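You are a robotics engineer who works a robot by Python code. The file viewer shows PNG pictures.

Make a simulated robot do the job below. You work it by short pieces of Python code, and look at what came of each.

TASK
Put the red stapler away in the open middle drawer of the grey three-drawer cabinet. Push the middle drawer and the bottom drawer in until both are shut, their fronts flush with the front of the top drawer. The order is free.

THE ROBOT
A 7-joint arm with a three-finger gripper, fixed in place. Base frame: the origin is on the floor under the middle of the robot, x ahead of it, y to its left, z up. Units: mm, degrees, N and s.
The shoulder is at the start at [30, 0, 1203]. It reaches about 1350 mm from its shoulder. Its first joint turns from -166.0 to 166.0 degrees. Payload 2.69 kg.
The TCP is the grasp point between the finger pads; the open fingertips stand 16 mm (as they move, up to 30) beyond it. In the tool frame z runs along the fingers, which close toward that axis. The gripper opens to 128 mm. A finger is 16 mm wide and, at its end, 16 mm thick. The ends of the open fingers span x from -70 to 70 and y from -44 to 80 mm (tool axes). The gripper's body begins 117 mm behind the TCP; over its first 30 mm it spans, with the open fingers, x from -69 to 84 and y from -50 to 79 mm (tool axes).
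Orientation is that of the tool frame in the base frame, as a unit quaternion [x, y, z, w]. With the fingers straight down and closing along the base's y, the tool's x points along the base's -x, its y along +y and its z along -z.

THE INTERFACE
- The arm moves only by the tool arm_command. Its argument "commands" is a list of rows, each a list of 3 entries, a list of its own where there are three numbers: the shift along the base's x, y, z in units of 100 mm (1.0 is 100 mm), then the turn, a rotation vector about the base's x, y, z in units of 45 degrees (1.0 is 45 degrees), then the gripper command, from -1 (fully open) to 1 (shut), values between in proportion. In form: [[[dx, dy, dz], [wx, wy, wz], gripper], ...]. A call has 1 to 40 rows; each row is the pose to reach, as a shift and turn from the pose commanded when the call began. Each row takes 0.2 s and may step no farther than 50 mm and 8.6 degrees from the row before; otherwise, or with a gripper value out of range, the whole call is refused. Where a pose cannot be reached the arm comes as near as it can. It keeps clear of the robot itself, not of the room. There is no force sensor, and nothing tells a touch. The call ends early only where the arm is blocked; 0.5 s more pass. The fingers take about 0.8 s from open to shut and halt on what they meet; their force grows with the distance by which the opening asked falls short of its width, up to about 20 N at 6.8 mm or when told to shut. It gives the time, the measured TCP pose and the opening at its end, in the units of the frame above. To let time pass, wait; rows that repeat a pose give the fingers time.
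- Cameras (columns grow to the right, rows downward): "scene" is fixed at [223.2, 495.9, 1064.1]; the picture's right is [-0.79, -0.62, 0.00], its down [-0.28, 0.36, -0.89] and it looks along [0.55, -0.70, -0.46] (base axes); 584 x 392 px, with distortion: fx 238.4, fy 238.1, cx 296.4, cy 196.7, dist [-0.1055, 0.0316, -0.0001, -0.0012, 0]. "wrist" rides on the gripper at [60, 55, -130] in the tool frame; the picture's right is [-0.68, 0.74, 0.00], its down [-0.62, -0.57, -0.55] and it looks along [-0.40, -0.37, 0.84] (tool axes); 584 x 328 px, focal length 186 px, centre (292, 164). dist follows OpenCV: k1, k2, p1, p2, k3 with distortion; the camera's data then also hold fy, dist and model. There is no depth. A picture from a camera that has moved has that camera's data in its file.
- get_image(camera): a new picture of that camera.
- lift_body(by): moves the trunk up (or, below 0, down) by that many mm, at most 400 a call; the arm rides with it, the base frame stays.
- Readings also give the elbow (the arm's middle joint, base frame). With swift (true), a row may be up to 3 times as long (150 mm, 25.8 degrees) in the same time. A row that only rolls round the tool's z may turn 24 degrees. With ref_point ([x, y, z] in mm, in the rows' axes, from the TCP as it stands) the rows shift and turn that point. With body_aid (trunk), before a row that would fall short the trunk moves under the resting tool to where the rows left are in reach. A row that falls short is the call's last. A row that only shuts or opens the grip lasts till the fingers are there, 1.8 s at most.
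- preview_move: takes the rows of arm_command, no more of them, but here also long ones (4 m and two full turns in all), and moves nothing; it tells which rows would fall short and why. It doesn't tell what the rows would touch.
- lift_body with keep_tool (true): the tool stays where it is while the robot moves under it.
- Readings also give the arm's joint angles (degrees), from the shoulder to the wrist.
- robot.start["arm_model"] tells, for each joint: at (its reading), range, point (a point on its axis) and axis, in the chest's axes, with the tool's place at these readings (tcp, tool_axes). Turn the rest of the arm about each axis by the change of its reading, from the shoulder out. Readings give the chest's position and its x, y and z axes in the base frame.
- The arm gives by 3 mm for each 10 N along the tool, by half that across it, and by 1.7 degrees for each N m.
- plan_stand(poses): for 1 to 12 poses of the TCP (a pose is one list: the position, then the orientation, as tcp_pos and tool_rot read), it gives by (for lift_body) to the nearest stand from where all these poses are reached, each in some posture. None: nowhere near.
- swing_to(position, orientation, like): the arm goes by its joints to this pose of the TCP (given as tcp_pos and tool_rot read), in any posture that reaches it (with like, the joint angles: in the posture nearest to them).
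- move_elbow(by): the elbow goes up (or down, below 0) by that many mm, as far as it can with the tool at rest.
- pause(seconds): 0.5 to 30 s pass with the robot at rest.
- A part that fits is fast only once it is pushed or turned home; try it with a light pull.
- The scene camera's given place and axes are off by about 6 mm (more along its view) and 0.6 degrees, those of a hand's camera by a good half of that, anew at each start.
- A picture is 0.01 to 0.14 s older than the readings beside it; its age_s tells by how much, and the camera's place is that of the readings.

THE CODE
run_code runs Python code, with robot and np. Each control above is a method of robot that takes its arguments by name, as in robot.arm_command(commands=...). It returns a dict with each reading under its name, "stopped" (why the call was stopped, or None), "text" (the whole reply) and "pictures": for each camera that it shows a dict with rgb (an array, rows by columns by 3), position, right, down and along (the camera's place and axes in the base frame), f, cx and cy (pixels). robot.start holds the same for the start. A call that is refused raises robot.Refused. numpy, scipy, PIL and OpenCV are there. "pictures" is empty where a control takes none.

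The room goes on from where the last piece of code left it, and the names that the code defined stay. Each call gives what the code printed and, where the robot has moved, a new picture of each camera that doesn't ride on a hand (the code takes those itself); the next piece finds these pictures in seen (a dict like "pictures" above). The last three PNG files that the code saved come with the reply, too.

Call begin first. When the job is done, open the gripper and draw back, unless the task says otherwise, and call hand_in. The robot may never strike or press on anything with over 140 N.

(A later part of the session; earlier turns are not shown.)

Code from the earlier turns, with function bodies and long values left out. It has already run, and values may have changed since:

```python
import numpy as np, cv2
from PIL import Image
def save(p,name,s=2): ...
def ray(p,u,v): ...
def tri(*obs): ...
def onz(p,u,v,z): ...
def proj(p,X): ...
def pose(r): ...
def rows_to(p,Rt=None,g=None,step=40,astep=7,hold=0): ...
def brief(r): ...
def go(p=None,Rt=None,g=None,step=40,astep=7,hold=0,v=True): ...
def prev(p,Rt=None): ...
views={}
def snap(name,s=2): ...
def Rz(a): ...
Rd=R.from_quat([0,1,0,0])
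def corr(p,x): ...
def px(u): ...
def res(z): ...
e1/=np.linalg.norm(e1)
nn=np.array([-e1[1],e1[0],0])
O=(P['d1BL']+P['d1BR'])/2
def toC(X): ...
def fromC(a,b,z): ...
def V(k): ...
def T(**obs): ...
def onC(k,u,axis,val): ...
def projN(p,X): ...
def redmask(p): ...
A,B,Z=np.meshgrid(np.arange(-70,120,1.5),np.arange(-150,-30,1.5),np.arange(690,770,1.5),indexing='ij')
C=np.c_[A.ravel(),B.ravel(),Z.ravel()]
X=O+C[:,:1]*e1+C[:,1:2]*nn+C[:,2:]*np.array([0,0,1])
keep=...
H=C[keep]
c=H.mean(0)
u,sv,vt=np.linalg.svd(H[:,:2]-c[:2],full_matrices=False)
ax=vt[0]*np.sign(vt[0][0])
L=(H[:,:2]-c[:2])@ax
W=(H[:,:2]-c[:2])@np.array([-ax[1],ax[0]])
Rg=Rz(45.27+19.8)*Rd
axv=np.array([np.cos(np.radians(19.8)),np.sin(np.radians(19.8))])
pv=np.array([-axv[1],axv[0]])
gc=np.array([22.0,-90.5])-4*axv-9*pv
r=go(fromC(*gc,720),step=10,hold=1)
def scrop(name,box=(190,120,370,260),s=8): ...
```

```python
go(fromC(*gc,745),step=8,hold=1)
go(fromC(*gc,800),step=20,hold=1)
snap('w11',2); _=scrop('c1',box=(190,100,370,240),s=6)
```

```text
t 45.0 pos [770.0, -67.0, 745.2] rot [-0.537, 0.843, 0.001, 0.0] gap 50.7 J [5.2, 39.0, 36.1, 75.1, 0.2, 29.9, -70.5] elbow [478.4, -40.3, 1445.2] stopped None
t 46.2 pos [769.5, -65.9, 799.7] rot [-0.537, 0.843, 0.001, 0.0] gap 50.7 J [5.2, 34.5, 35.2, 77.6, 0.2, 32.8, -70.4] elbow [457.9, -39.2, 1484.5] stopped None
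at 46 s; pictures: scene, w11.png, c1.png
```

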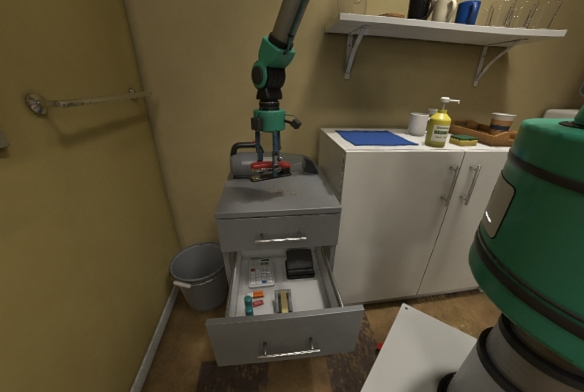

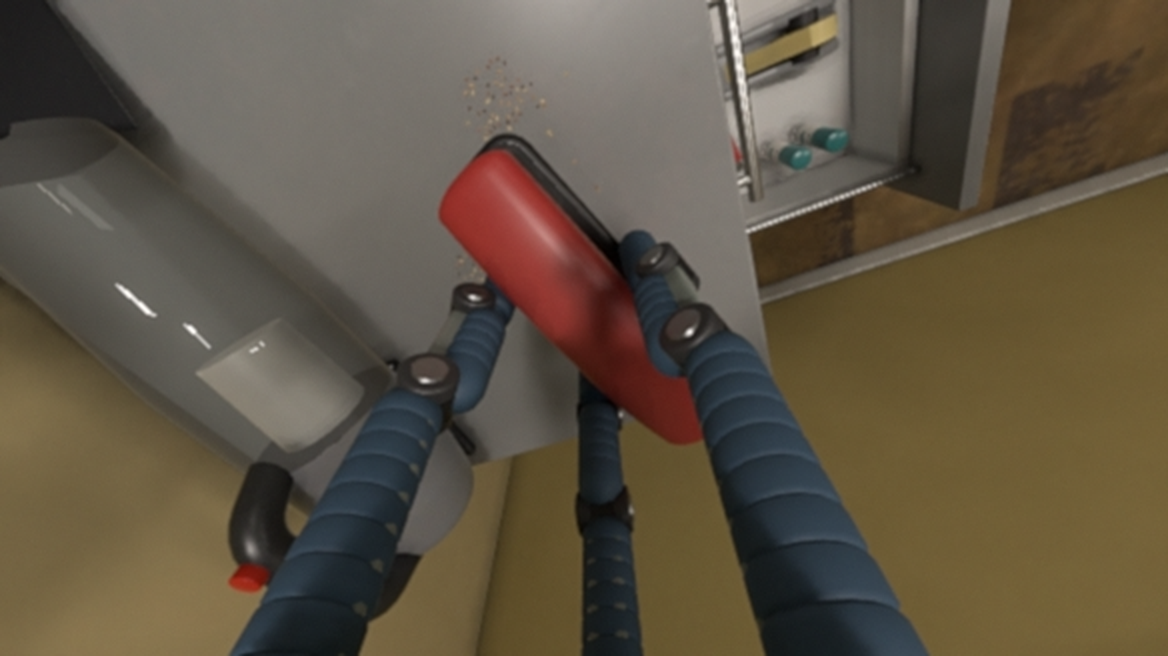

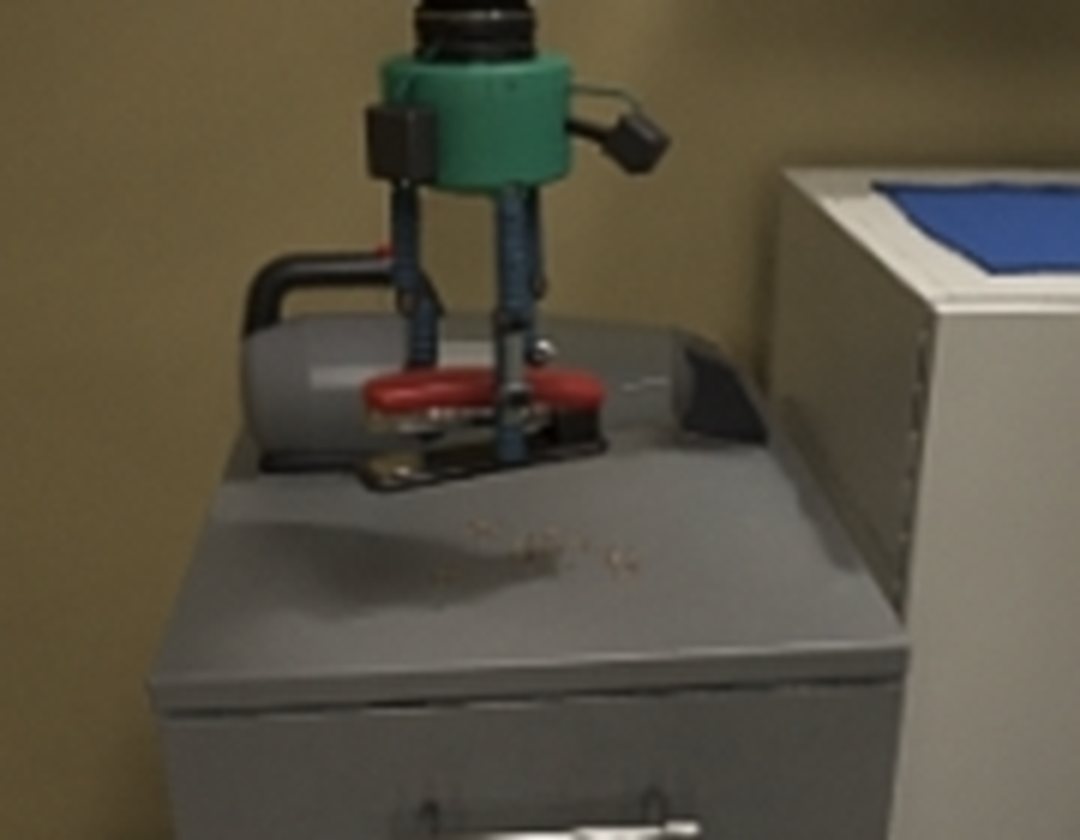

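```python
Rp=Rz(45.27-90)*Rd
go(fromC(-40,150,800),step=25)
go(fromC(-98,150,760),Rp,step=25,astep=6)
go(fromC(-98,150,620),step=25,hold=1); snap('w12',3)
prev(fromC(-98,150,380))
_=scrop('c1',box=(170,150,400,380),s=5)
```

```text
t 48.9 pos [549.8, 66.1, 801.0] rot [-0.537, 0.843, 0.0, 0.0] gap 50.7 J [-7.2, 16.1, 46.0, 101.9, 0.2, 16.0, -58.1] elbow [367.7, 40.7, 1553.4] stopped None
t 53.1 pos [510.5, 23.7, 760.2] rot [0.38, 0.925, 0.0, -0.001] gap 50.7 J [-2.8, 17.4, 48.9, 104.4, 0.6, 9.4, 46.8] elbow [383.9, 17.0, 1535.4] stopped None
t 55.0 pos [509.6, 23.2, 618.3] rot [0.38, 0.925, 0.001, 0.0] gap 50.7 J [-2.8, 30.1, 53.9, 93.9, 2.6, 2.1, 44.8] elbow [446.5, 21.9, 1406.1] stopped None
every row is in reach
at 55 s; pictures: scene, w12.png, c1.png
```

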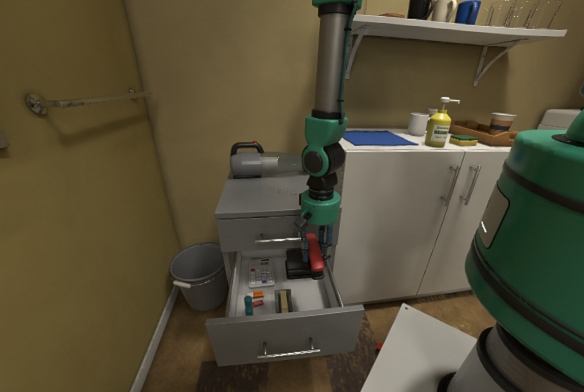

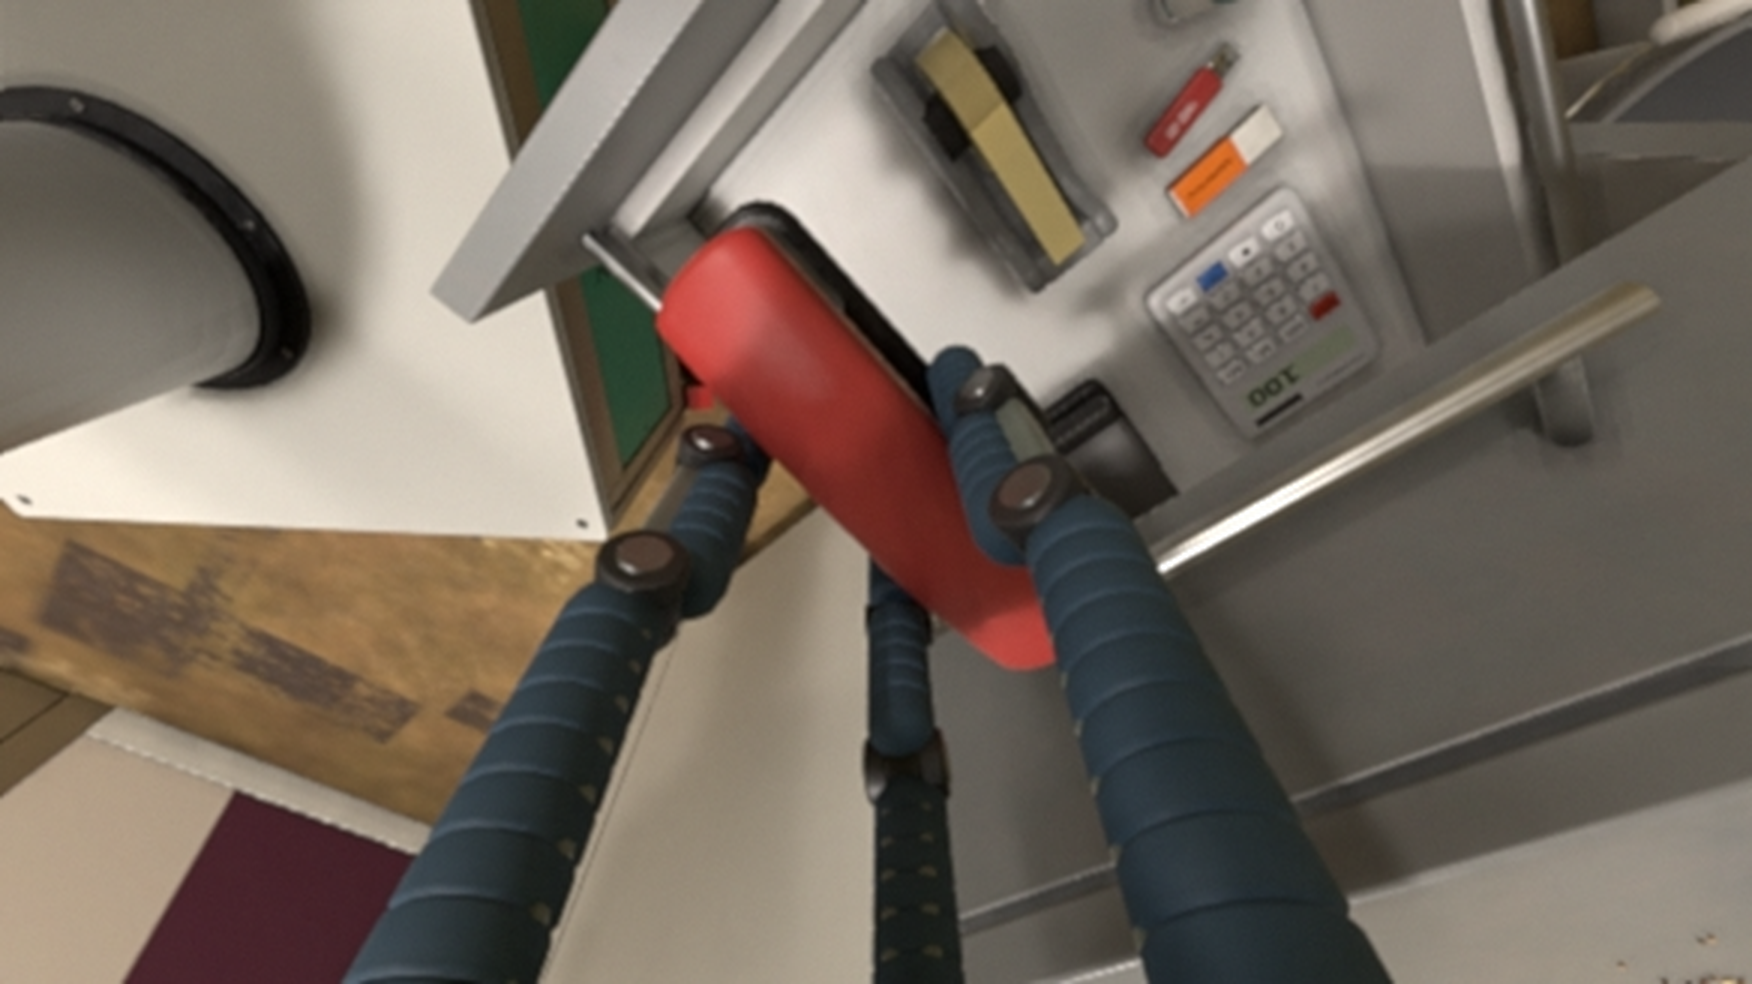

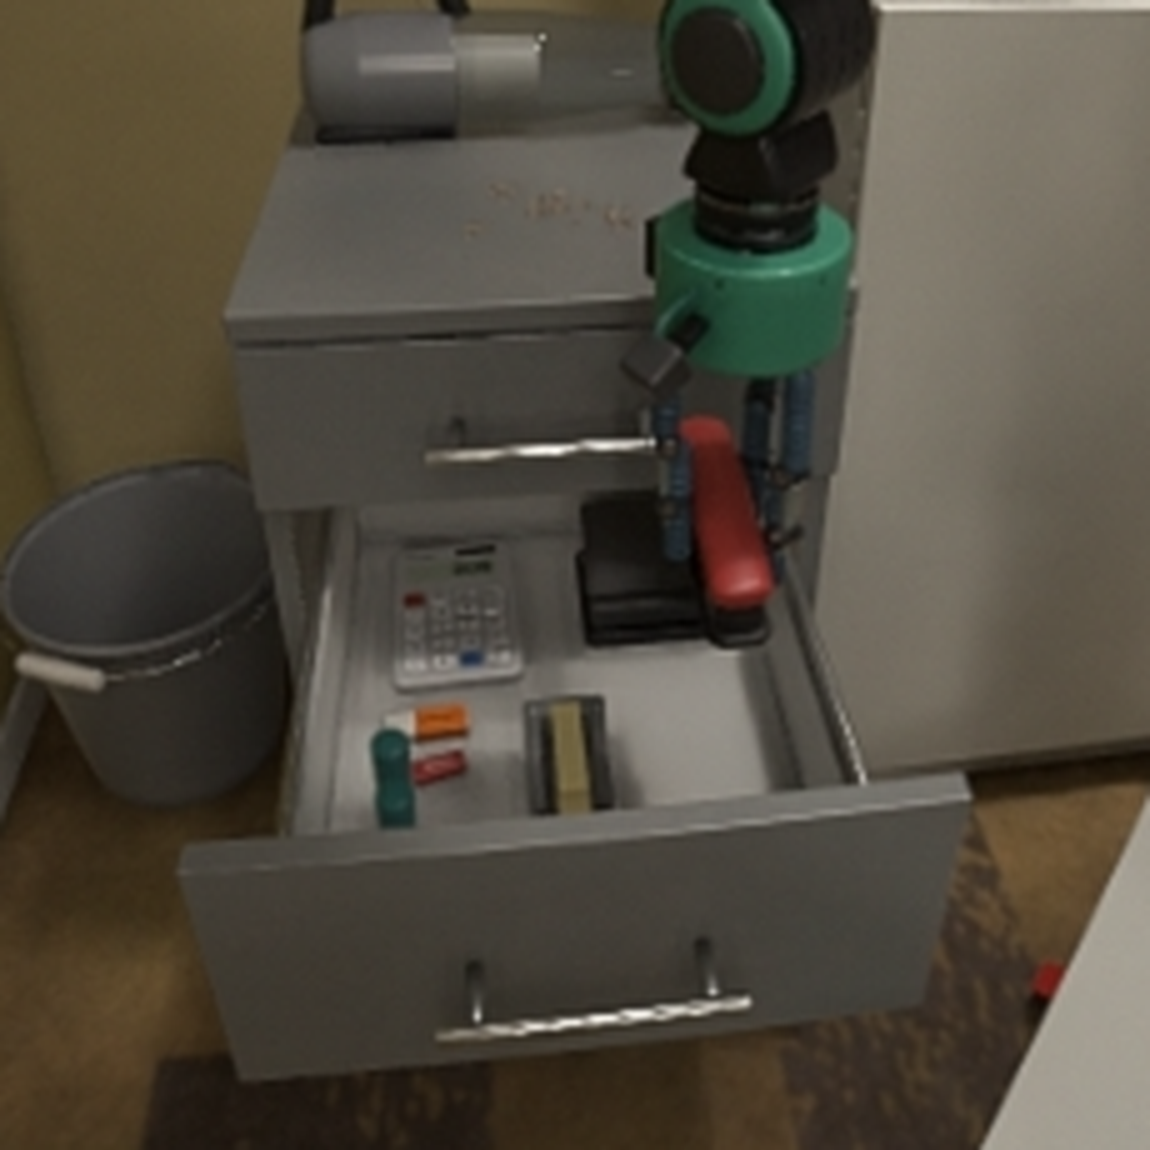

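```python
print('corner FL floor',T(w5=(918,392),w6=(1215,230),w7=(1280,213),w8=(1285,202),w9=(1340,235)))
print('usb',T(w12=(1183,112),w5=(749,310),w2=(902,167),w3=(1029,179),w1=(942,339)))
print('usb tip',T(w12=(1224,57),w5=(762,343),w2=(934,160),w3=(1058,173),w6=(1049,261)))
print('orange',T(w12=(1209,177),w5=(705,303),w2=(897,211),w3=(1018,222),w1=(935,370)))
print('blue',T(w12=(1212,276),w5=(636,276),w1=(914,409),w4=(907,599)))
print('d2TfR',T(w12=(432,294),w1=(624,156)),'back',T(w12=(470,322),w1=(626,181)))
print('rail end',T(w12=(588,238),w1=(692,187)))
print('punch',T(w12=(1093,378),w5=(599,149),w1=(848,411),w4=(823,598)))
for z in (340,345,350):
    print(z,[onC(k,u,2,z) for k,u in [('w12',(720,185)),('w12',(868,5)),('w5',(950,20)),('w12',(1303,10)),('w12',(1425,340)),('w5',(660,383))]])
go(fromC(-96,148,500),step=20,hold=1); snap('w13',3)
_=scrop('c1',box=(170,150,400,380),s=5)
```

```text
corner FL floor (array([164. , 251.4, 357.2]), [0.4, 3.7, 1.9, 1.7, 3.3])
usb (array([ 94.9,  92.5, 355.7]), [2.7, 1.8, 1.8, 1.1, 0.9])
usb tip (array([125.4, 100.8, 354.3]), [1.3, 1.6, 3.0, 1.8, 2.2])
orange (array([ 91.1,  52.5, 357.4]), [3.0, 2.4, 2.3, 1.3, 1.6])
blue (array([ 65.9,   1.8, 369.8]), [1.7, 0.8, 0.6, 0.8])
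d2TfR (array([-207.7,  283. ,  519. ]), [0.1, 0.1]) back (array([-207.5,  266.2,  520.8]), [1.6, 1.6])
rail end (array([-164.2,  260.6,  478.5]), [1.8, 1.8])
punch (array([-24.5, -14.6, 354.8]), [1.1, 1.6, 2.8, 1.0])
340 [array([-134.7,  250.6,  340. ]), array([ -5.3, 252.1, 340. ]), array([-118.4,  249.8,  340. ]), array([174.2,  88.4, 340. ]), array([ 174.9, -163.4,  340. ]), array([174.2,  -5.4, 340. ])]
345 [array([-133.6,  250. ,  345. ]), array([ -5.7, 251.5, 345. ]), array([-117.8,  249.3,  345. ]), array([171.5,  89.8, 345. ]), array([ 172.2, -158.8,  345. ]), array([172.1,  -3.5, 345. ])]
350 [array([-132.5,  249.5,  350. ]), array([ -6.2, 250.9, 350. ]), array([-117.1,  248.7,  350. ]), array([168.9,  91.3, 350. ]), array([ 169.6, -154.3,  350. ]), array([170. ,  -1.6, 350. ])]
t 56.8 pos [511.4, 25.6, 502.5] rot [0.38, 0.925, 0.002, 0.0] gap 50.7 J [-2.9, 49.1, 50.6, 84.2, -1.5, -4.0, 49.0] elbow [499.6, 25.6, 1293.0] stopped None
at 57 s; pictures: scene, w13.png, c1.png
```

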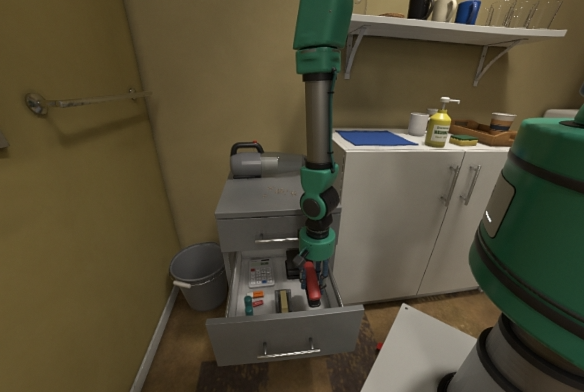

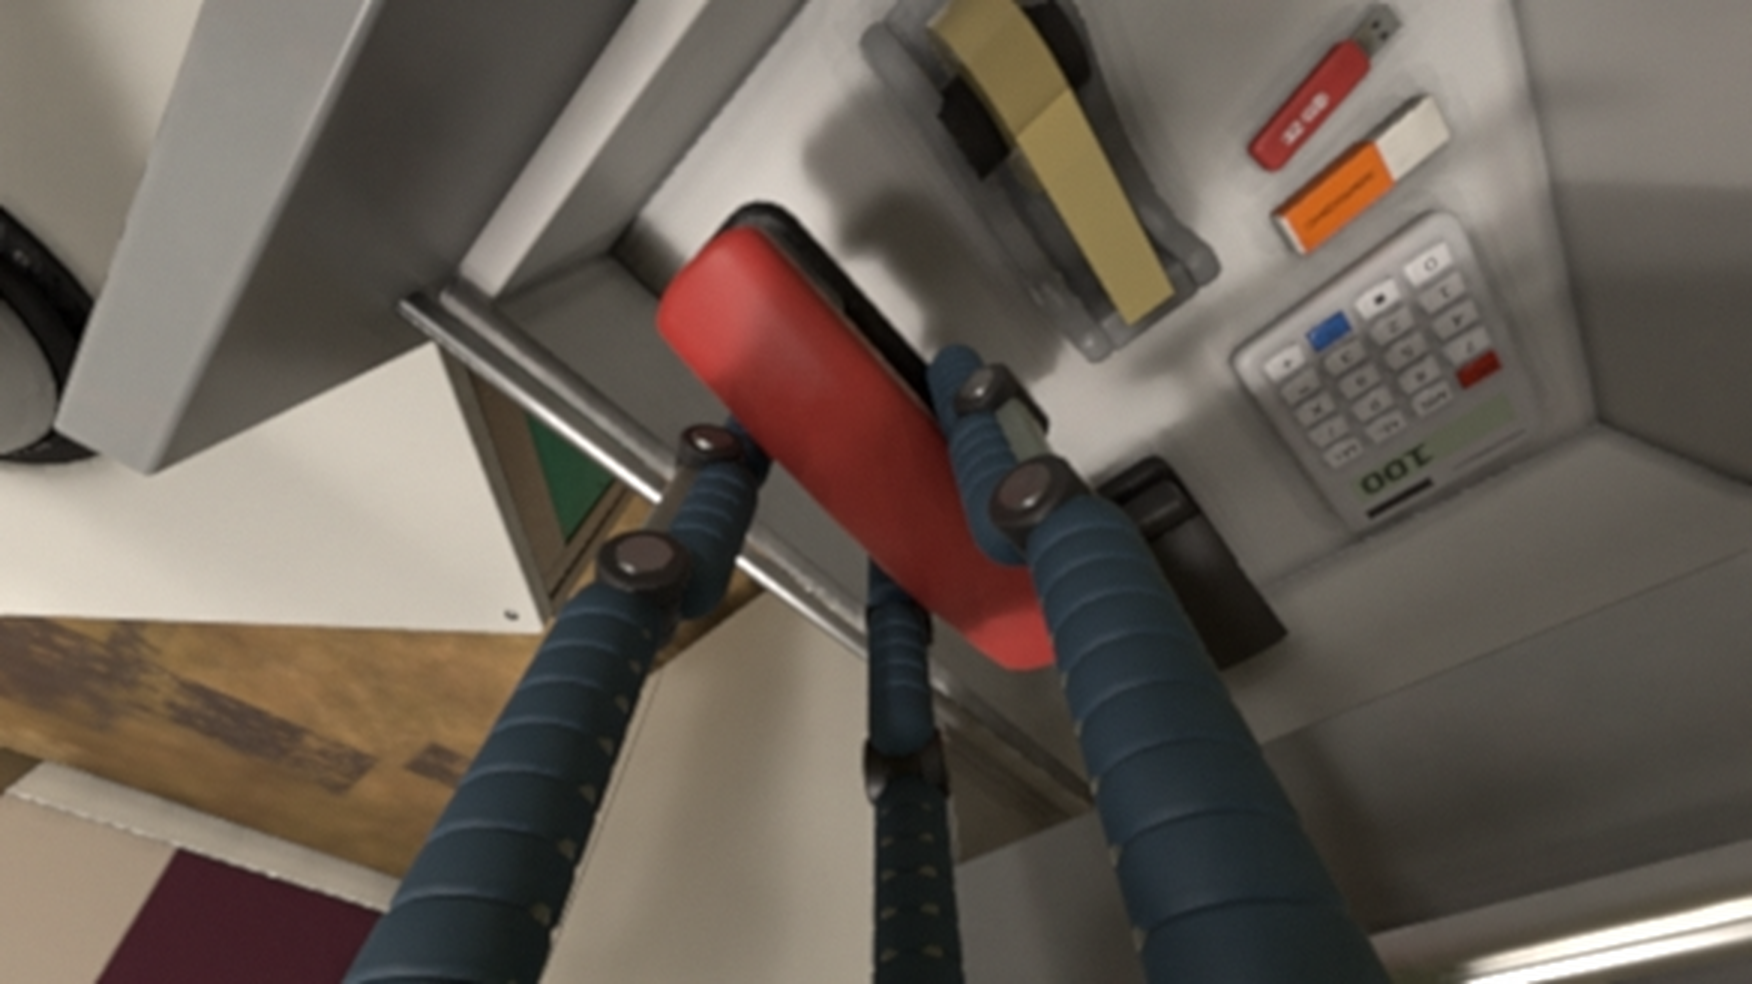

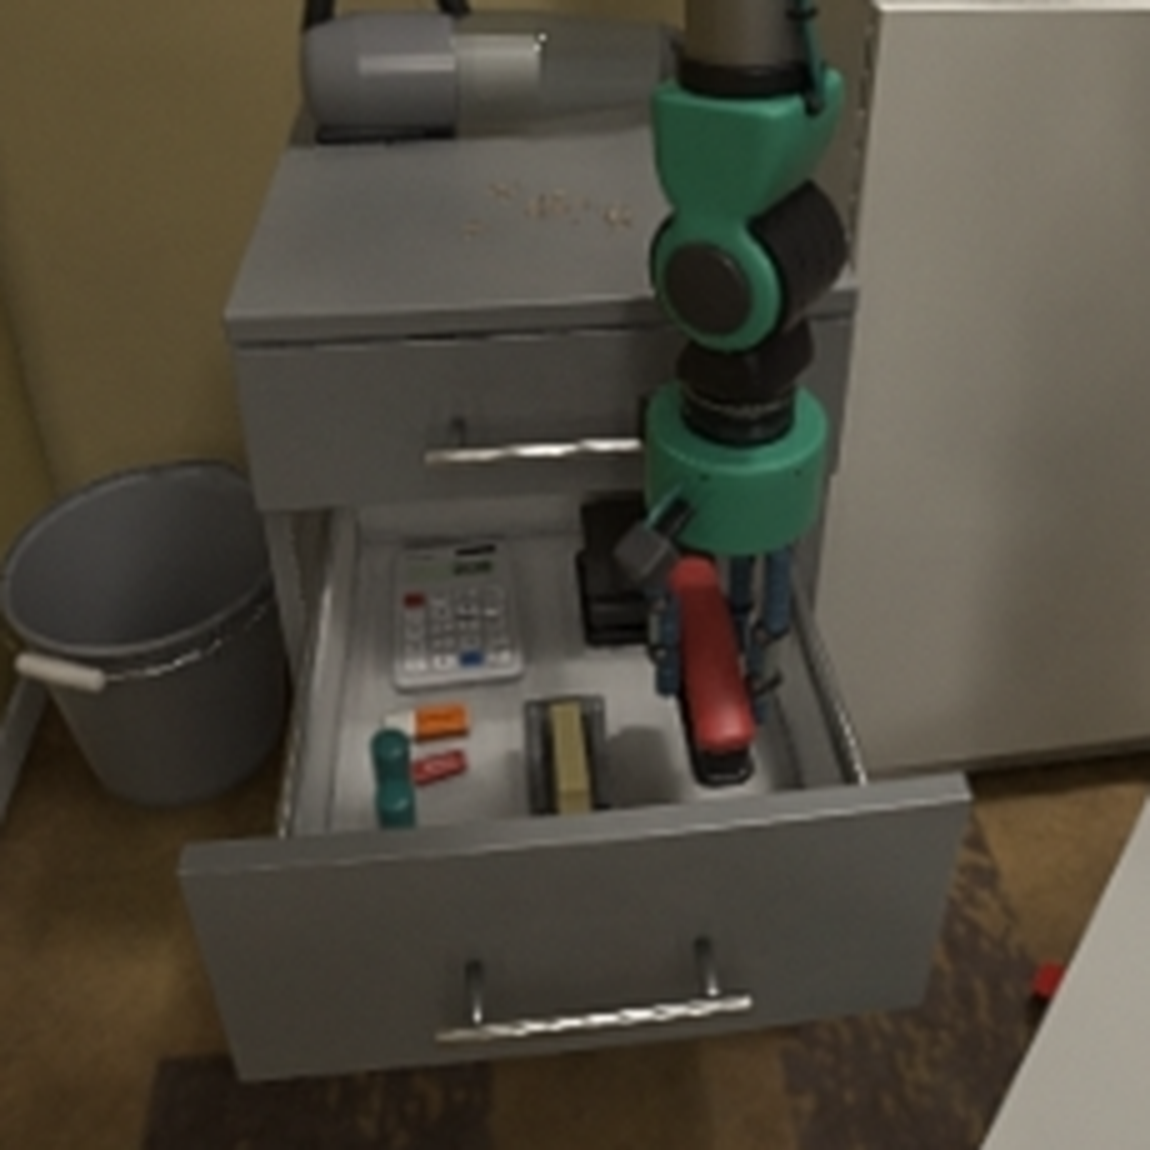

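```python
print('usb',T(w13=(1310,105),w12=(1187,110),w5=(749,310),w2=(902,167),w3=(1029,179),w1=(942,339)))
print('blue',T(w13=(1328,330),w12=(1212,276),w5=(636,276),w1=(914,409),w4=(907,599)))
print('back L corner',T(w13=(1598,420),w4=(976,686)))
for z in (340,345,350,355):
    print(z,[onC(k,u,2,z) for k,u in [('w13',(612,252)),('w13',(805,3)),('w13',(1598,420)),('w13',(1512,5))]])
go(fromC(-100,150,440),step=15,hold=1)
r=go(fromC(-100,150,405),step=10,hold=1);print(toC(r['tcp_pos'])); snap('w14',3)
_=scrop('c1',box=(170,150,400,380),s=5)
```

```text
usb (array([ 95.1,  93. , 357.5]), [1.3, 3.8, 2.4, 2.1, 1.1, 1.2])
blue (array([ 66.2,   1.3, 368. ]), [1.3, 1.9, 0.9, 0.8, 0.9])
back L corner (array([ 164. , -156. ,  355.7]), [0.7, 0.7])
340 [array([-168.1,  253. ,  340. ]), array([-33.1, 254.6, 340. ]), array([ 176.1, -178. ,  340. ]), array([175.8,  66.8, 340. ])]
345 [array([-165.9,  252.2,  345. ]), array([-33.2, 253.8, 345. ]), array([ 172.3, -171.3,  345. ]), array([172.1,  69.2, 345. ])]
350 [array([-163.7,  251.4,  350. ]), array([-33.4, 252.9, 350. ]), array([ 168.6, -164.7,  350. ]), array([168.3,  71.6, 350. ])]
355 [array([-161.5,  250.6,  355. ]), array([-33.5, 252.1, 355. ]), array([ 164.8, -158.1,  355. ]), array([164.6,  74. , 355. ])]
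t 58.2 pos [508.1, 21.4, 440.4] rot [0.38, 0.925, 0.001, 0.001] gap 50.7 J [-2.7, 56.4, 50.7, 78.1, -0.9, -5.3, 48.1] elbow [508.9, 21.0, 1234.3] stopped None
t 59.8 pos [506.0, 21.1, 404.4] rot [0.38, 0.925, 0.002, 0.0] gap 50.7 J [-2.5, 60.9, 50.3, 74.4, -1.0, -5.6, 48.1] elbow [510.9, 22.4, 1198.0] stopped None
[-100.95783405  149.1372419   404.4       ]
at 60 s; pictures: scene, w14.png, c1.png
```

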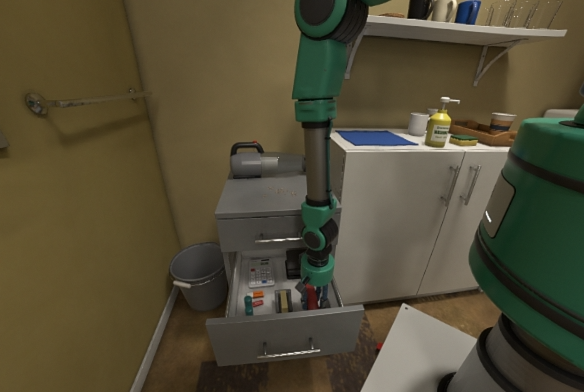

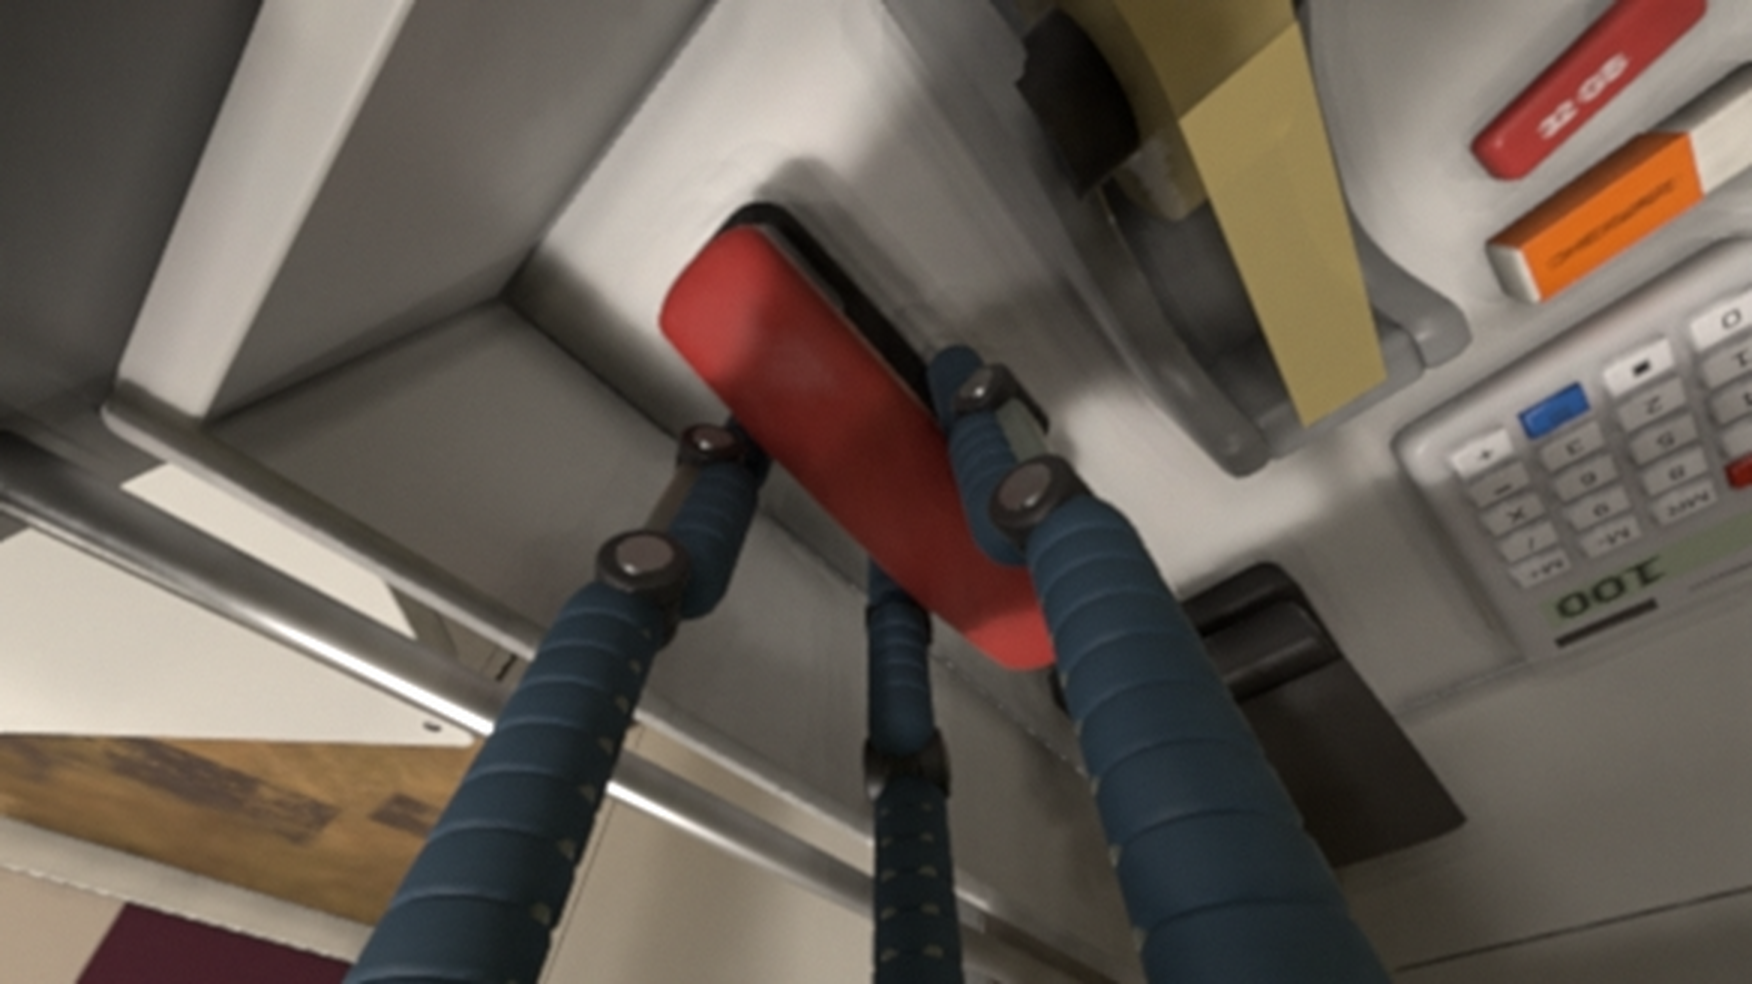

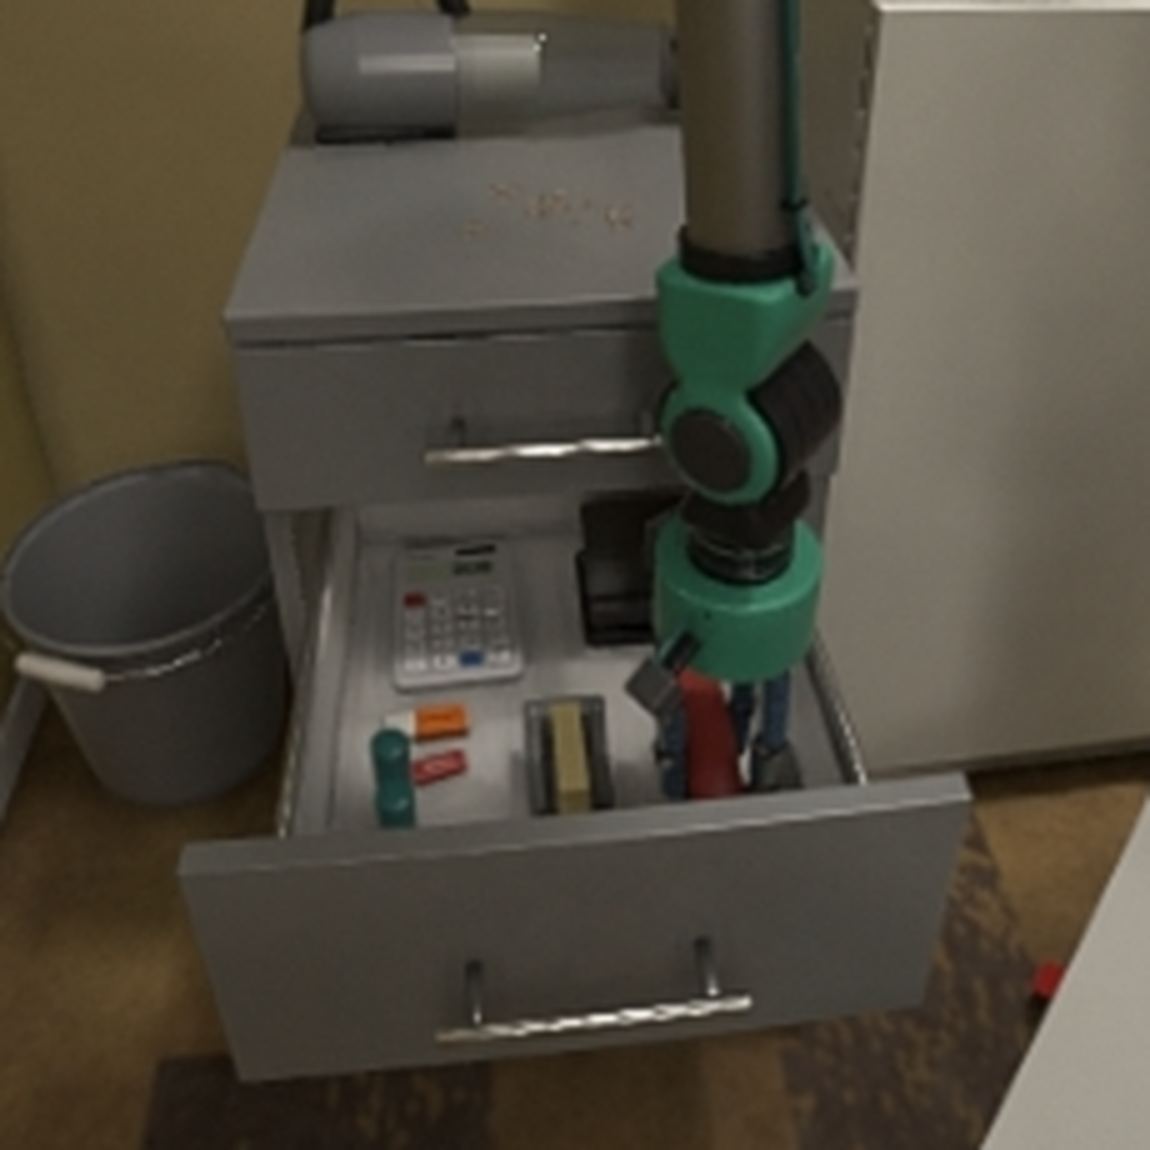

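```python
print('FR corner',T(w13=(612,252),w14=(503,296)))
print('eraser bottom corner',T(w13=(1272,215),w14=(1487,246),w12=(1167,191)),'top',T(w13=(1308,254),w14=(1541,302),w12=(1189,217)))
print('usb',T(w14=(1587,95),w13=(1308,118),w12=(1183,121)))
print('blue',T(w14=(1554,409),w13=(1328,330),w12=(1212,276)))
for z in (392,388):
    r=go(fromC(-100,150,z),step=4,hold=1)
snap('w15',2)
```

```text
FR corner (array([-161.1,  251. ,  355.5]), [0.5, 0.5])
eraser bottom corner (array([ 72.8,  60.1, 350.5]), [1.1, 0.4, 0.9]) top (array([ 72.6,  42.1, 364.4]), [0.8, 0.1, 0.8])
usb (array([ 93.6,  90.8, 359.6]), [0.5, 1.2, 0.7])
blue (array([ 67.9,   0.7, 366.1]), [0.4, 1.2, 0.8])
t 61.0 pos [505.6, 22.3, 392.6] rot [0.38, 0.925, 0.001, 0.0] gap 50.7 J [-2.6, 62.5, 50.1, 73.1, -0.9, -5.6, 48.1] elbow [509.4, 19.4, 1184.6] stopped None
t 62.2 pos [504.7, 23.4, 388.4] rot [0.38, 0.925, 0.001, 0.001] gap 50.7 J [-2.7, 63.0, 50.0, 72.6, -0.7, -5.7, 48.0] elbow [512.1, 25.7, 1181.8] stopped None
at 62 s; pictures: scene, w15.png
```

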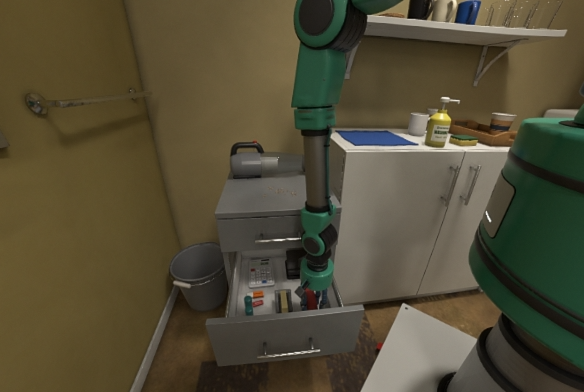

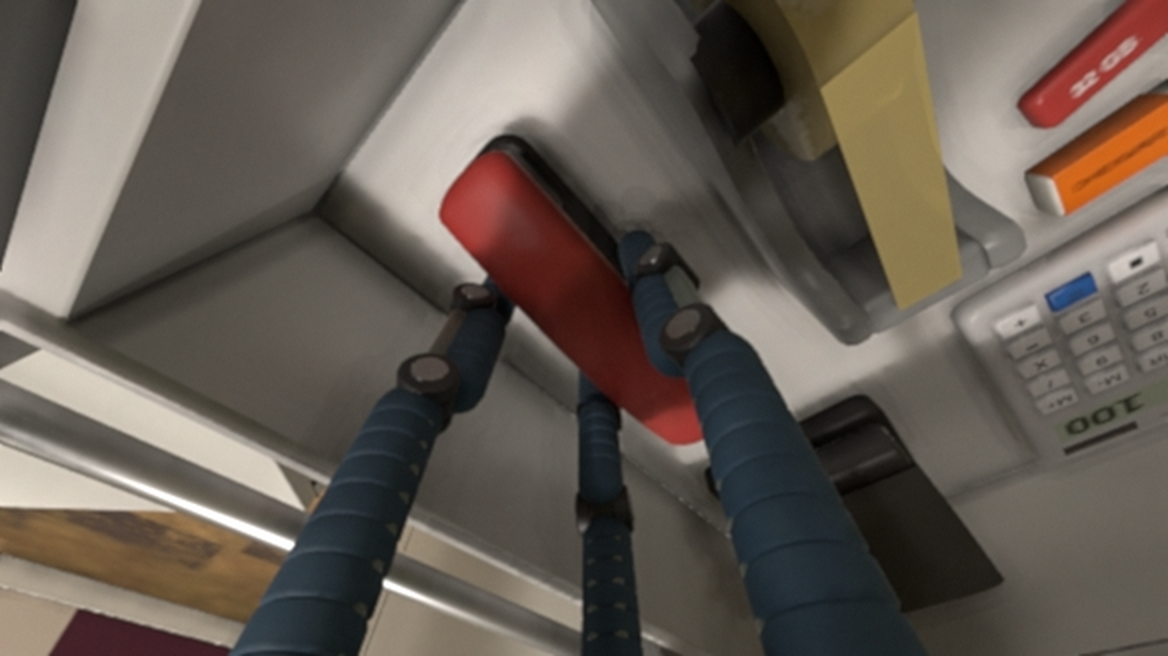

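```python
r=go(fromC(-100,150,385),step=3,hold=2)
snap('w16',2)
```

```text
t 62.8 pos [506.2, 22.5, 386.5] rot [0.378, 0.926, 0.002, -0.002] gap 50.7 J [-2.5, 63.3, 49.7, 72.6, -3.9, -5.3, 50.9] elbow [513.7, 22.4, 1177.6] stopped None
at 63 s; pictures: scene, w16.png
```

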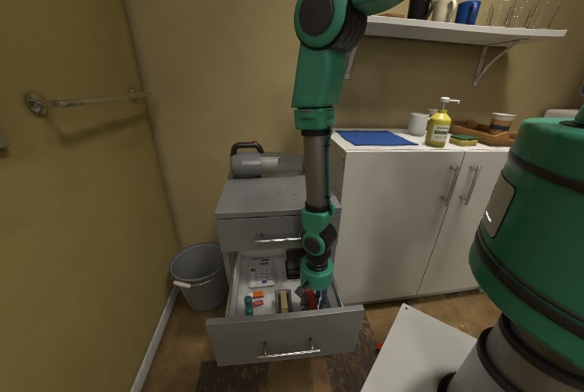

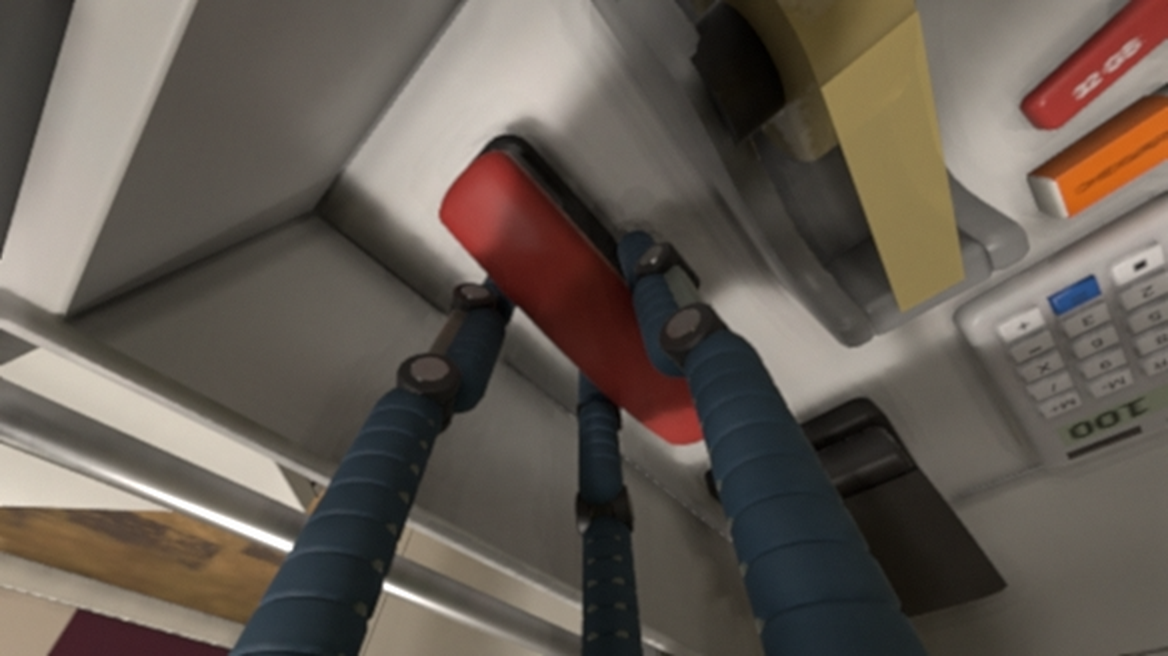

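```python
r=go(fromC(-100,150,386),g=0.1,hold=3)
r=go(g=-0.08,hold=4)
snap('w17',2)
```

```text
t 63.7 pos [507.3, 22.9, 386.3] rot [0.383, 0.924, 0.0, 0.0] gap 57.0 J [-2.8, 63.4, 50.0, 72.1, 0.4, -5.5, 47.5] elbow [510.3, 24.7, 1177.3] stopped None
t 65.3 pos [507.2, 22.9, 386.4] rot [0.38, 0.925, 0.0, 0.001] gap 69.1 J [-2.9, 63.4, 50.0, 72.1, 0.6, -5.5, 47.1] elbow [510.3, 24.7, 1177.3] stopped None
at 65 s; pictures: scene, w17.png
```

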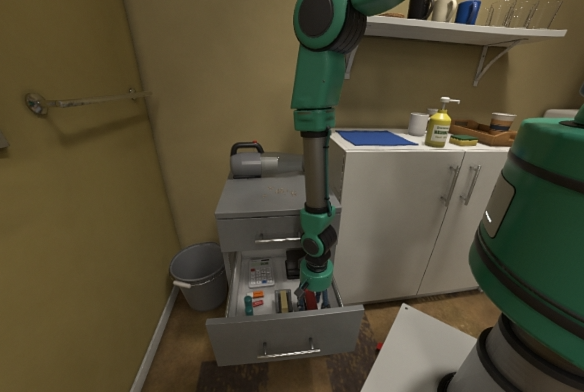

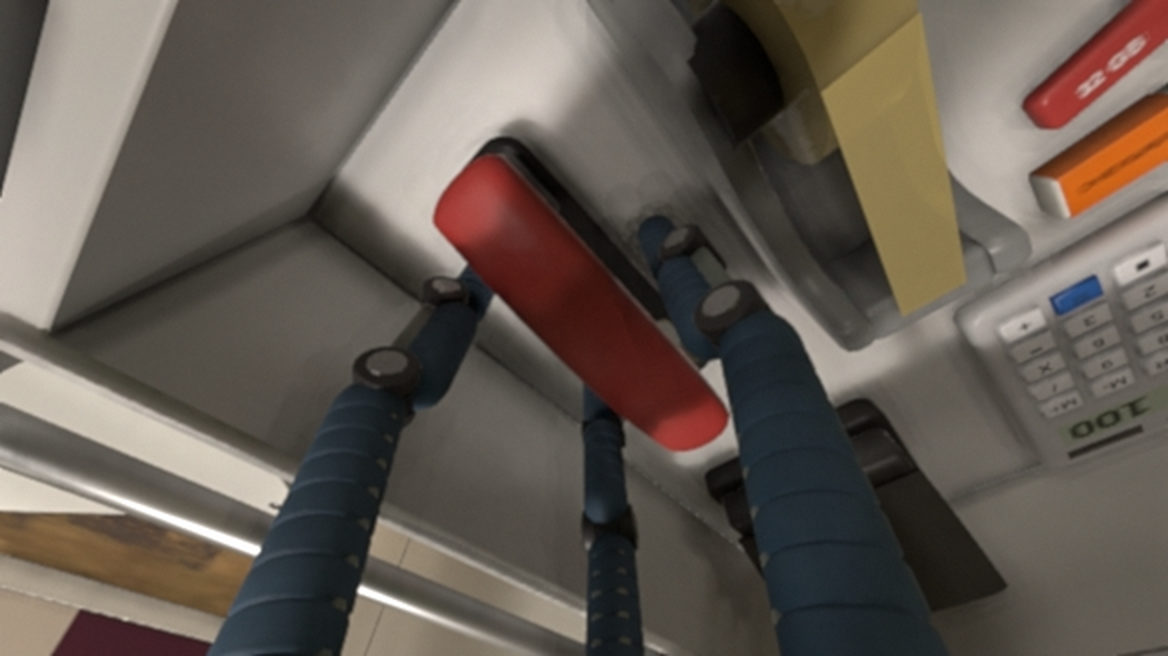

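```python
go(fromC(-100,150,440),step=10)
go(fromC(-100,150,640),step=25,hold=1)
snap('w18',2)
go(fromC(0,330,640),Rd,step=35,hold=1)
snap('w19',3)
```

```text
t 67.0 pos [506.5, 21.7, 438.7] rot [0.38, 0.925, 0.0, 0.001] gap 69.1 J [-2.7, 56.5, 51.0, 77.9, 0.5, -5.4, 46.9] elbow [512.7, 23.2, 1228.8] stopped None
t 69.0 pos [508.8, 23.0, 639.8] rot [0.38, 0.925, 0.001, 0.001] gap 69.1 J [-2.8, 26.0, 56.0, 94.2, -0.7, 3.6, 48.2] elbow [428.9, 19.4, 1424.5] stopped None
t 71.2 pos [449.0, 222.4, 639.1] rot [0.0, 1.0, -0.001, 0.0] gap 69.1 J [-28.0, 26.0, 55.2, 95.5, -0.8, 3.4, 28.7] elbow [380.5, 186.8, 1424.3] stopped None
at 71 s; pictures: scene, w18.png, w19.png
```

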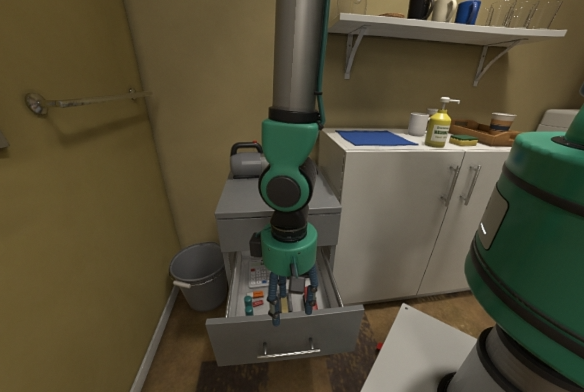

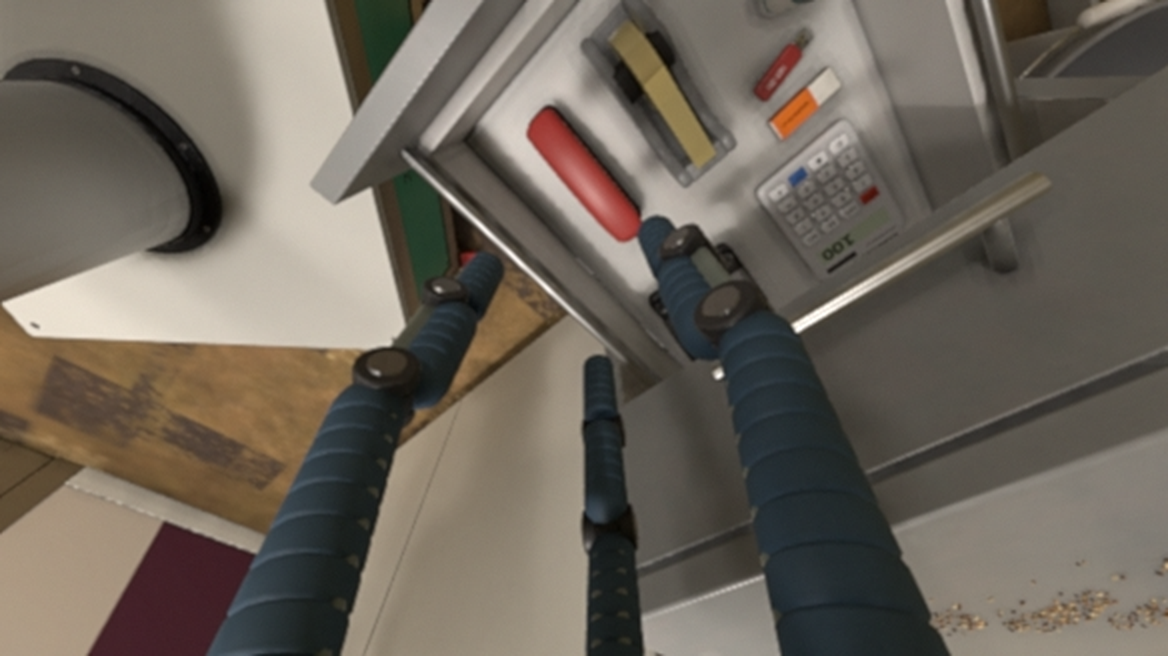

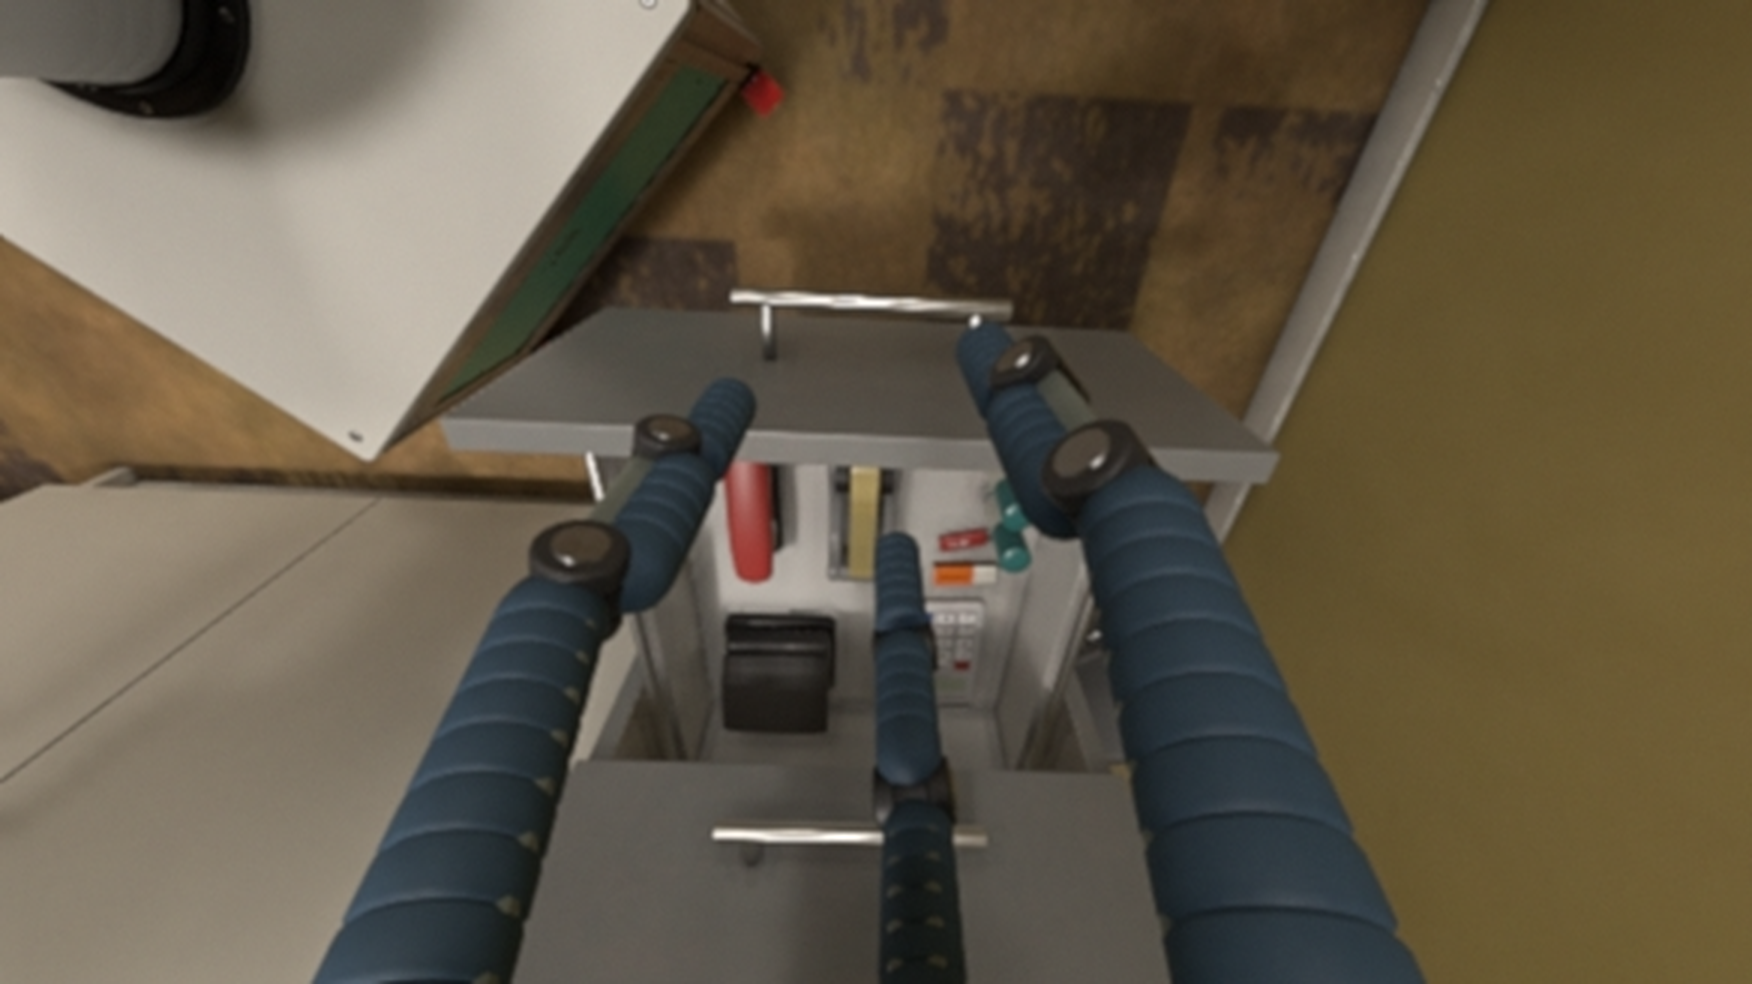

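```python
print('dark thing on floor',onC('w5',(1630,497),2,0),onC('w5',(1735,295),2,0), 'wall',onC('w5',(1100,525),2,0))
print('base corner',T(w19=(693,20),w4=(686,35)) , onC('w4',(686,35),2,318))
Rv=Rz(25)*Rd
go(fromC(260,420,640),Rv,g=1,step=35)
prev(fromC(260,420,260))
go(fromC(260,420,450),step=35,hold=1)
snap('w20',3)
```

```text
dark thing on floor [ 460.9 1656.6    0. ] [  96.  1523.5    0. ] wall [571.3 667.8   0. ]
base corner (array([-154.6,  479.7,  170.8]), [2.8, 2.8]) [-117.6  467.4  318. ]
t 73.2 pos [570.8, 467.4, 640.4] rot [-0.216, 0.976, -0.003, 0.0] gap 2.3 J [-40.9, 42.8, 41.2, 71.8, -0.6, 24.2, 16.5] elbow [382.1, 303.3, 1367.1] stopped None
every row is in reach
t 74.9 pos [568.7, 466.6, 454.0] rot [-0.216, 0.976, -0.001, 0.001] gap 2.3 J [-41.0, 62.8, 40.2, 58.0, -0.7, 18.9, 16.7] elbow [408.8, 331.5, 1201.1] stopped None
at 75 s; pictures: scene, w20.png
```

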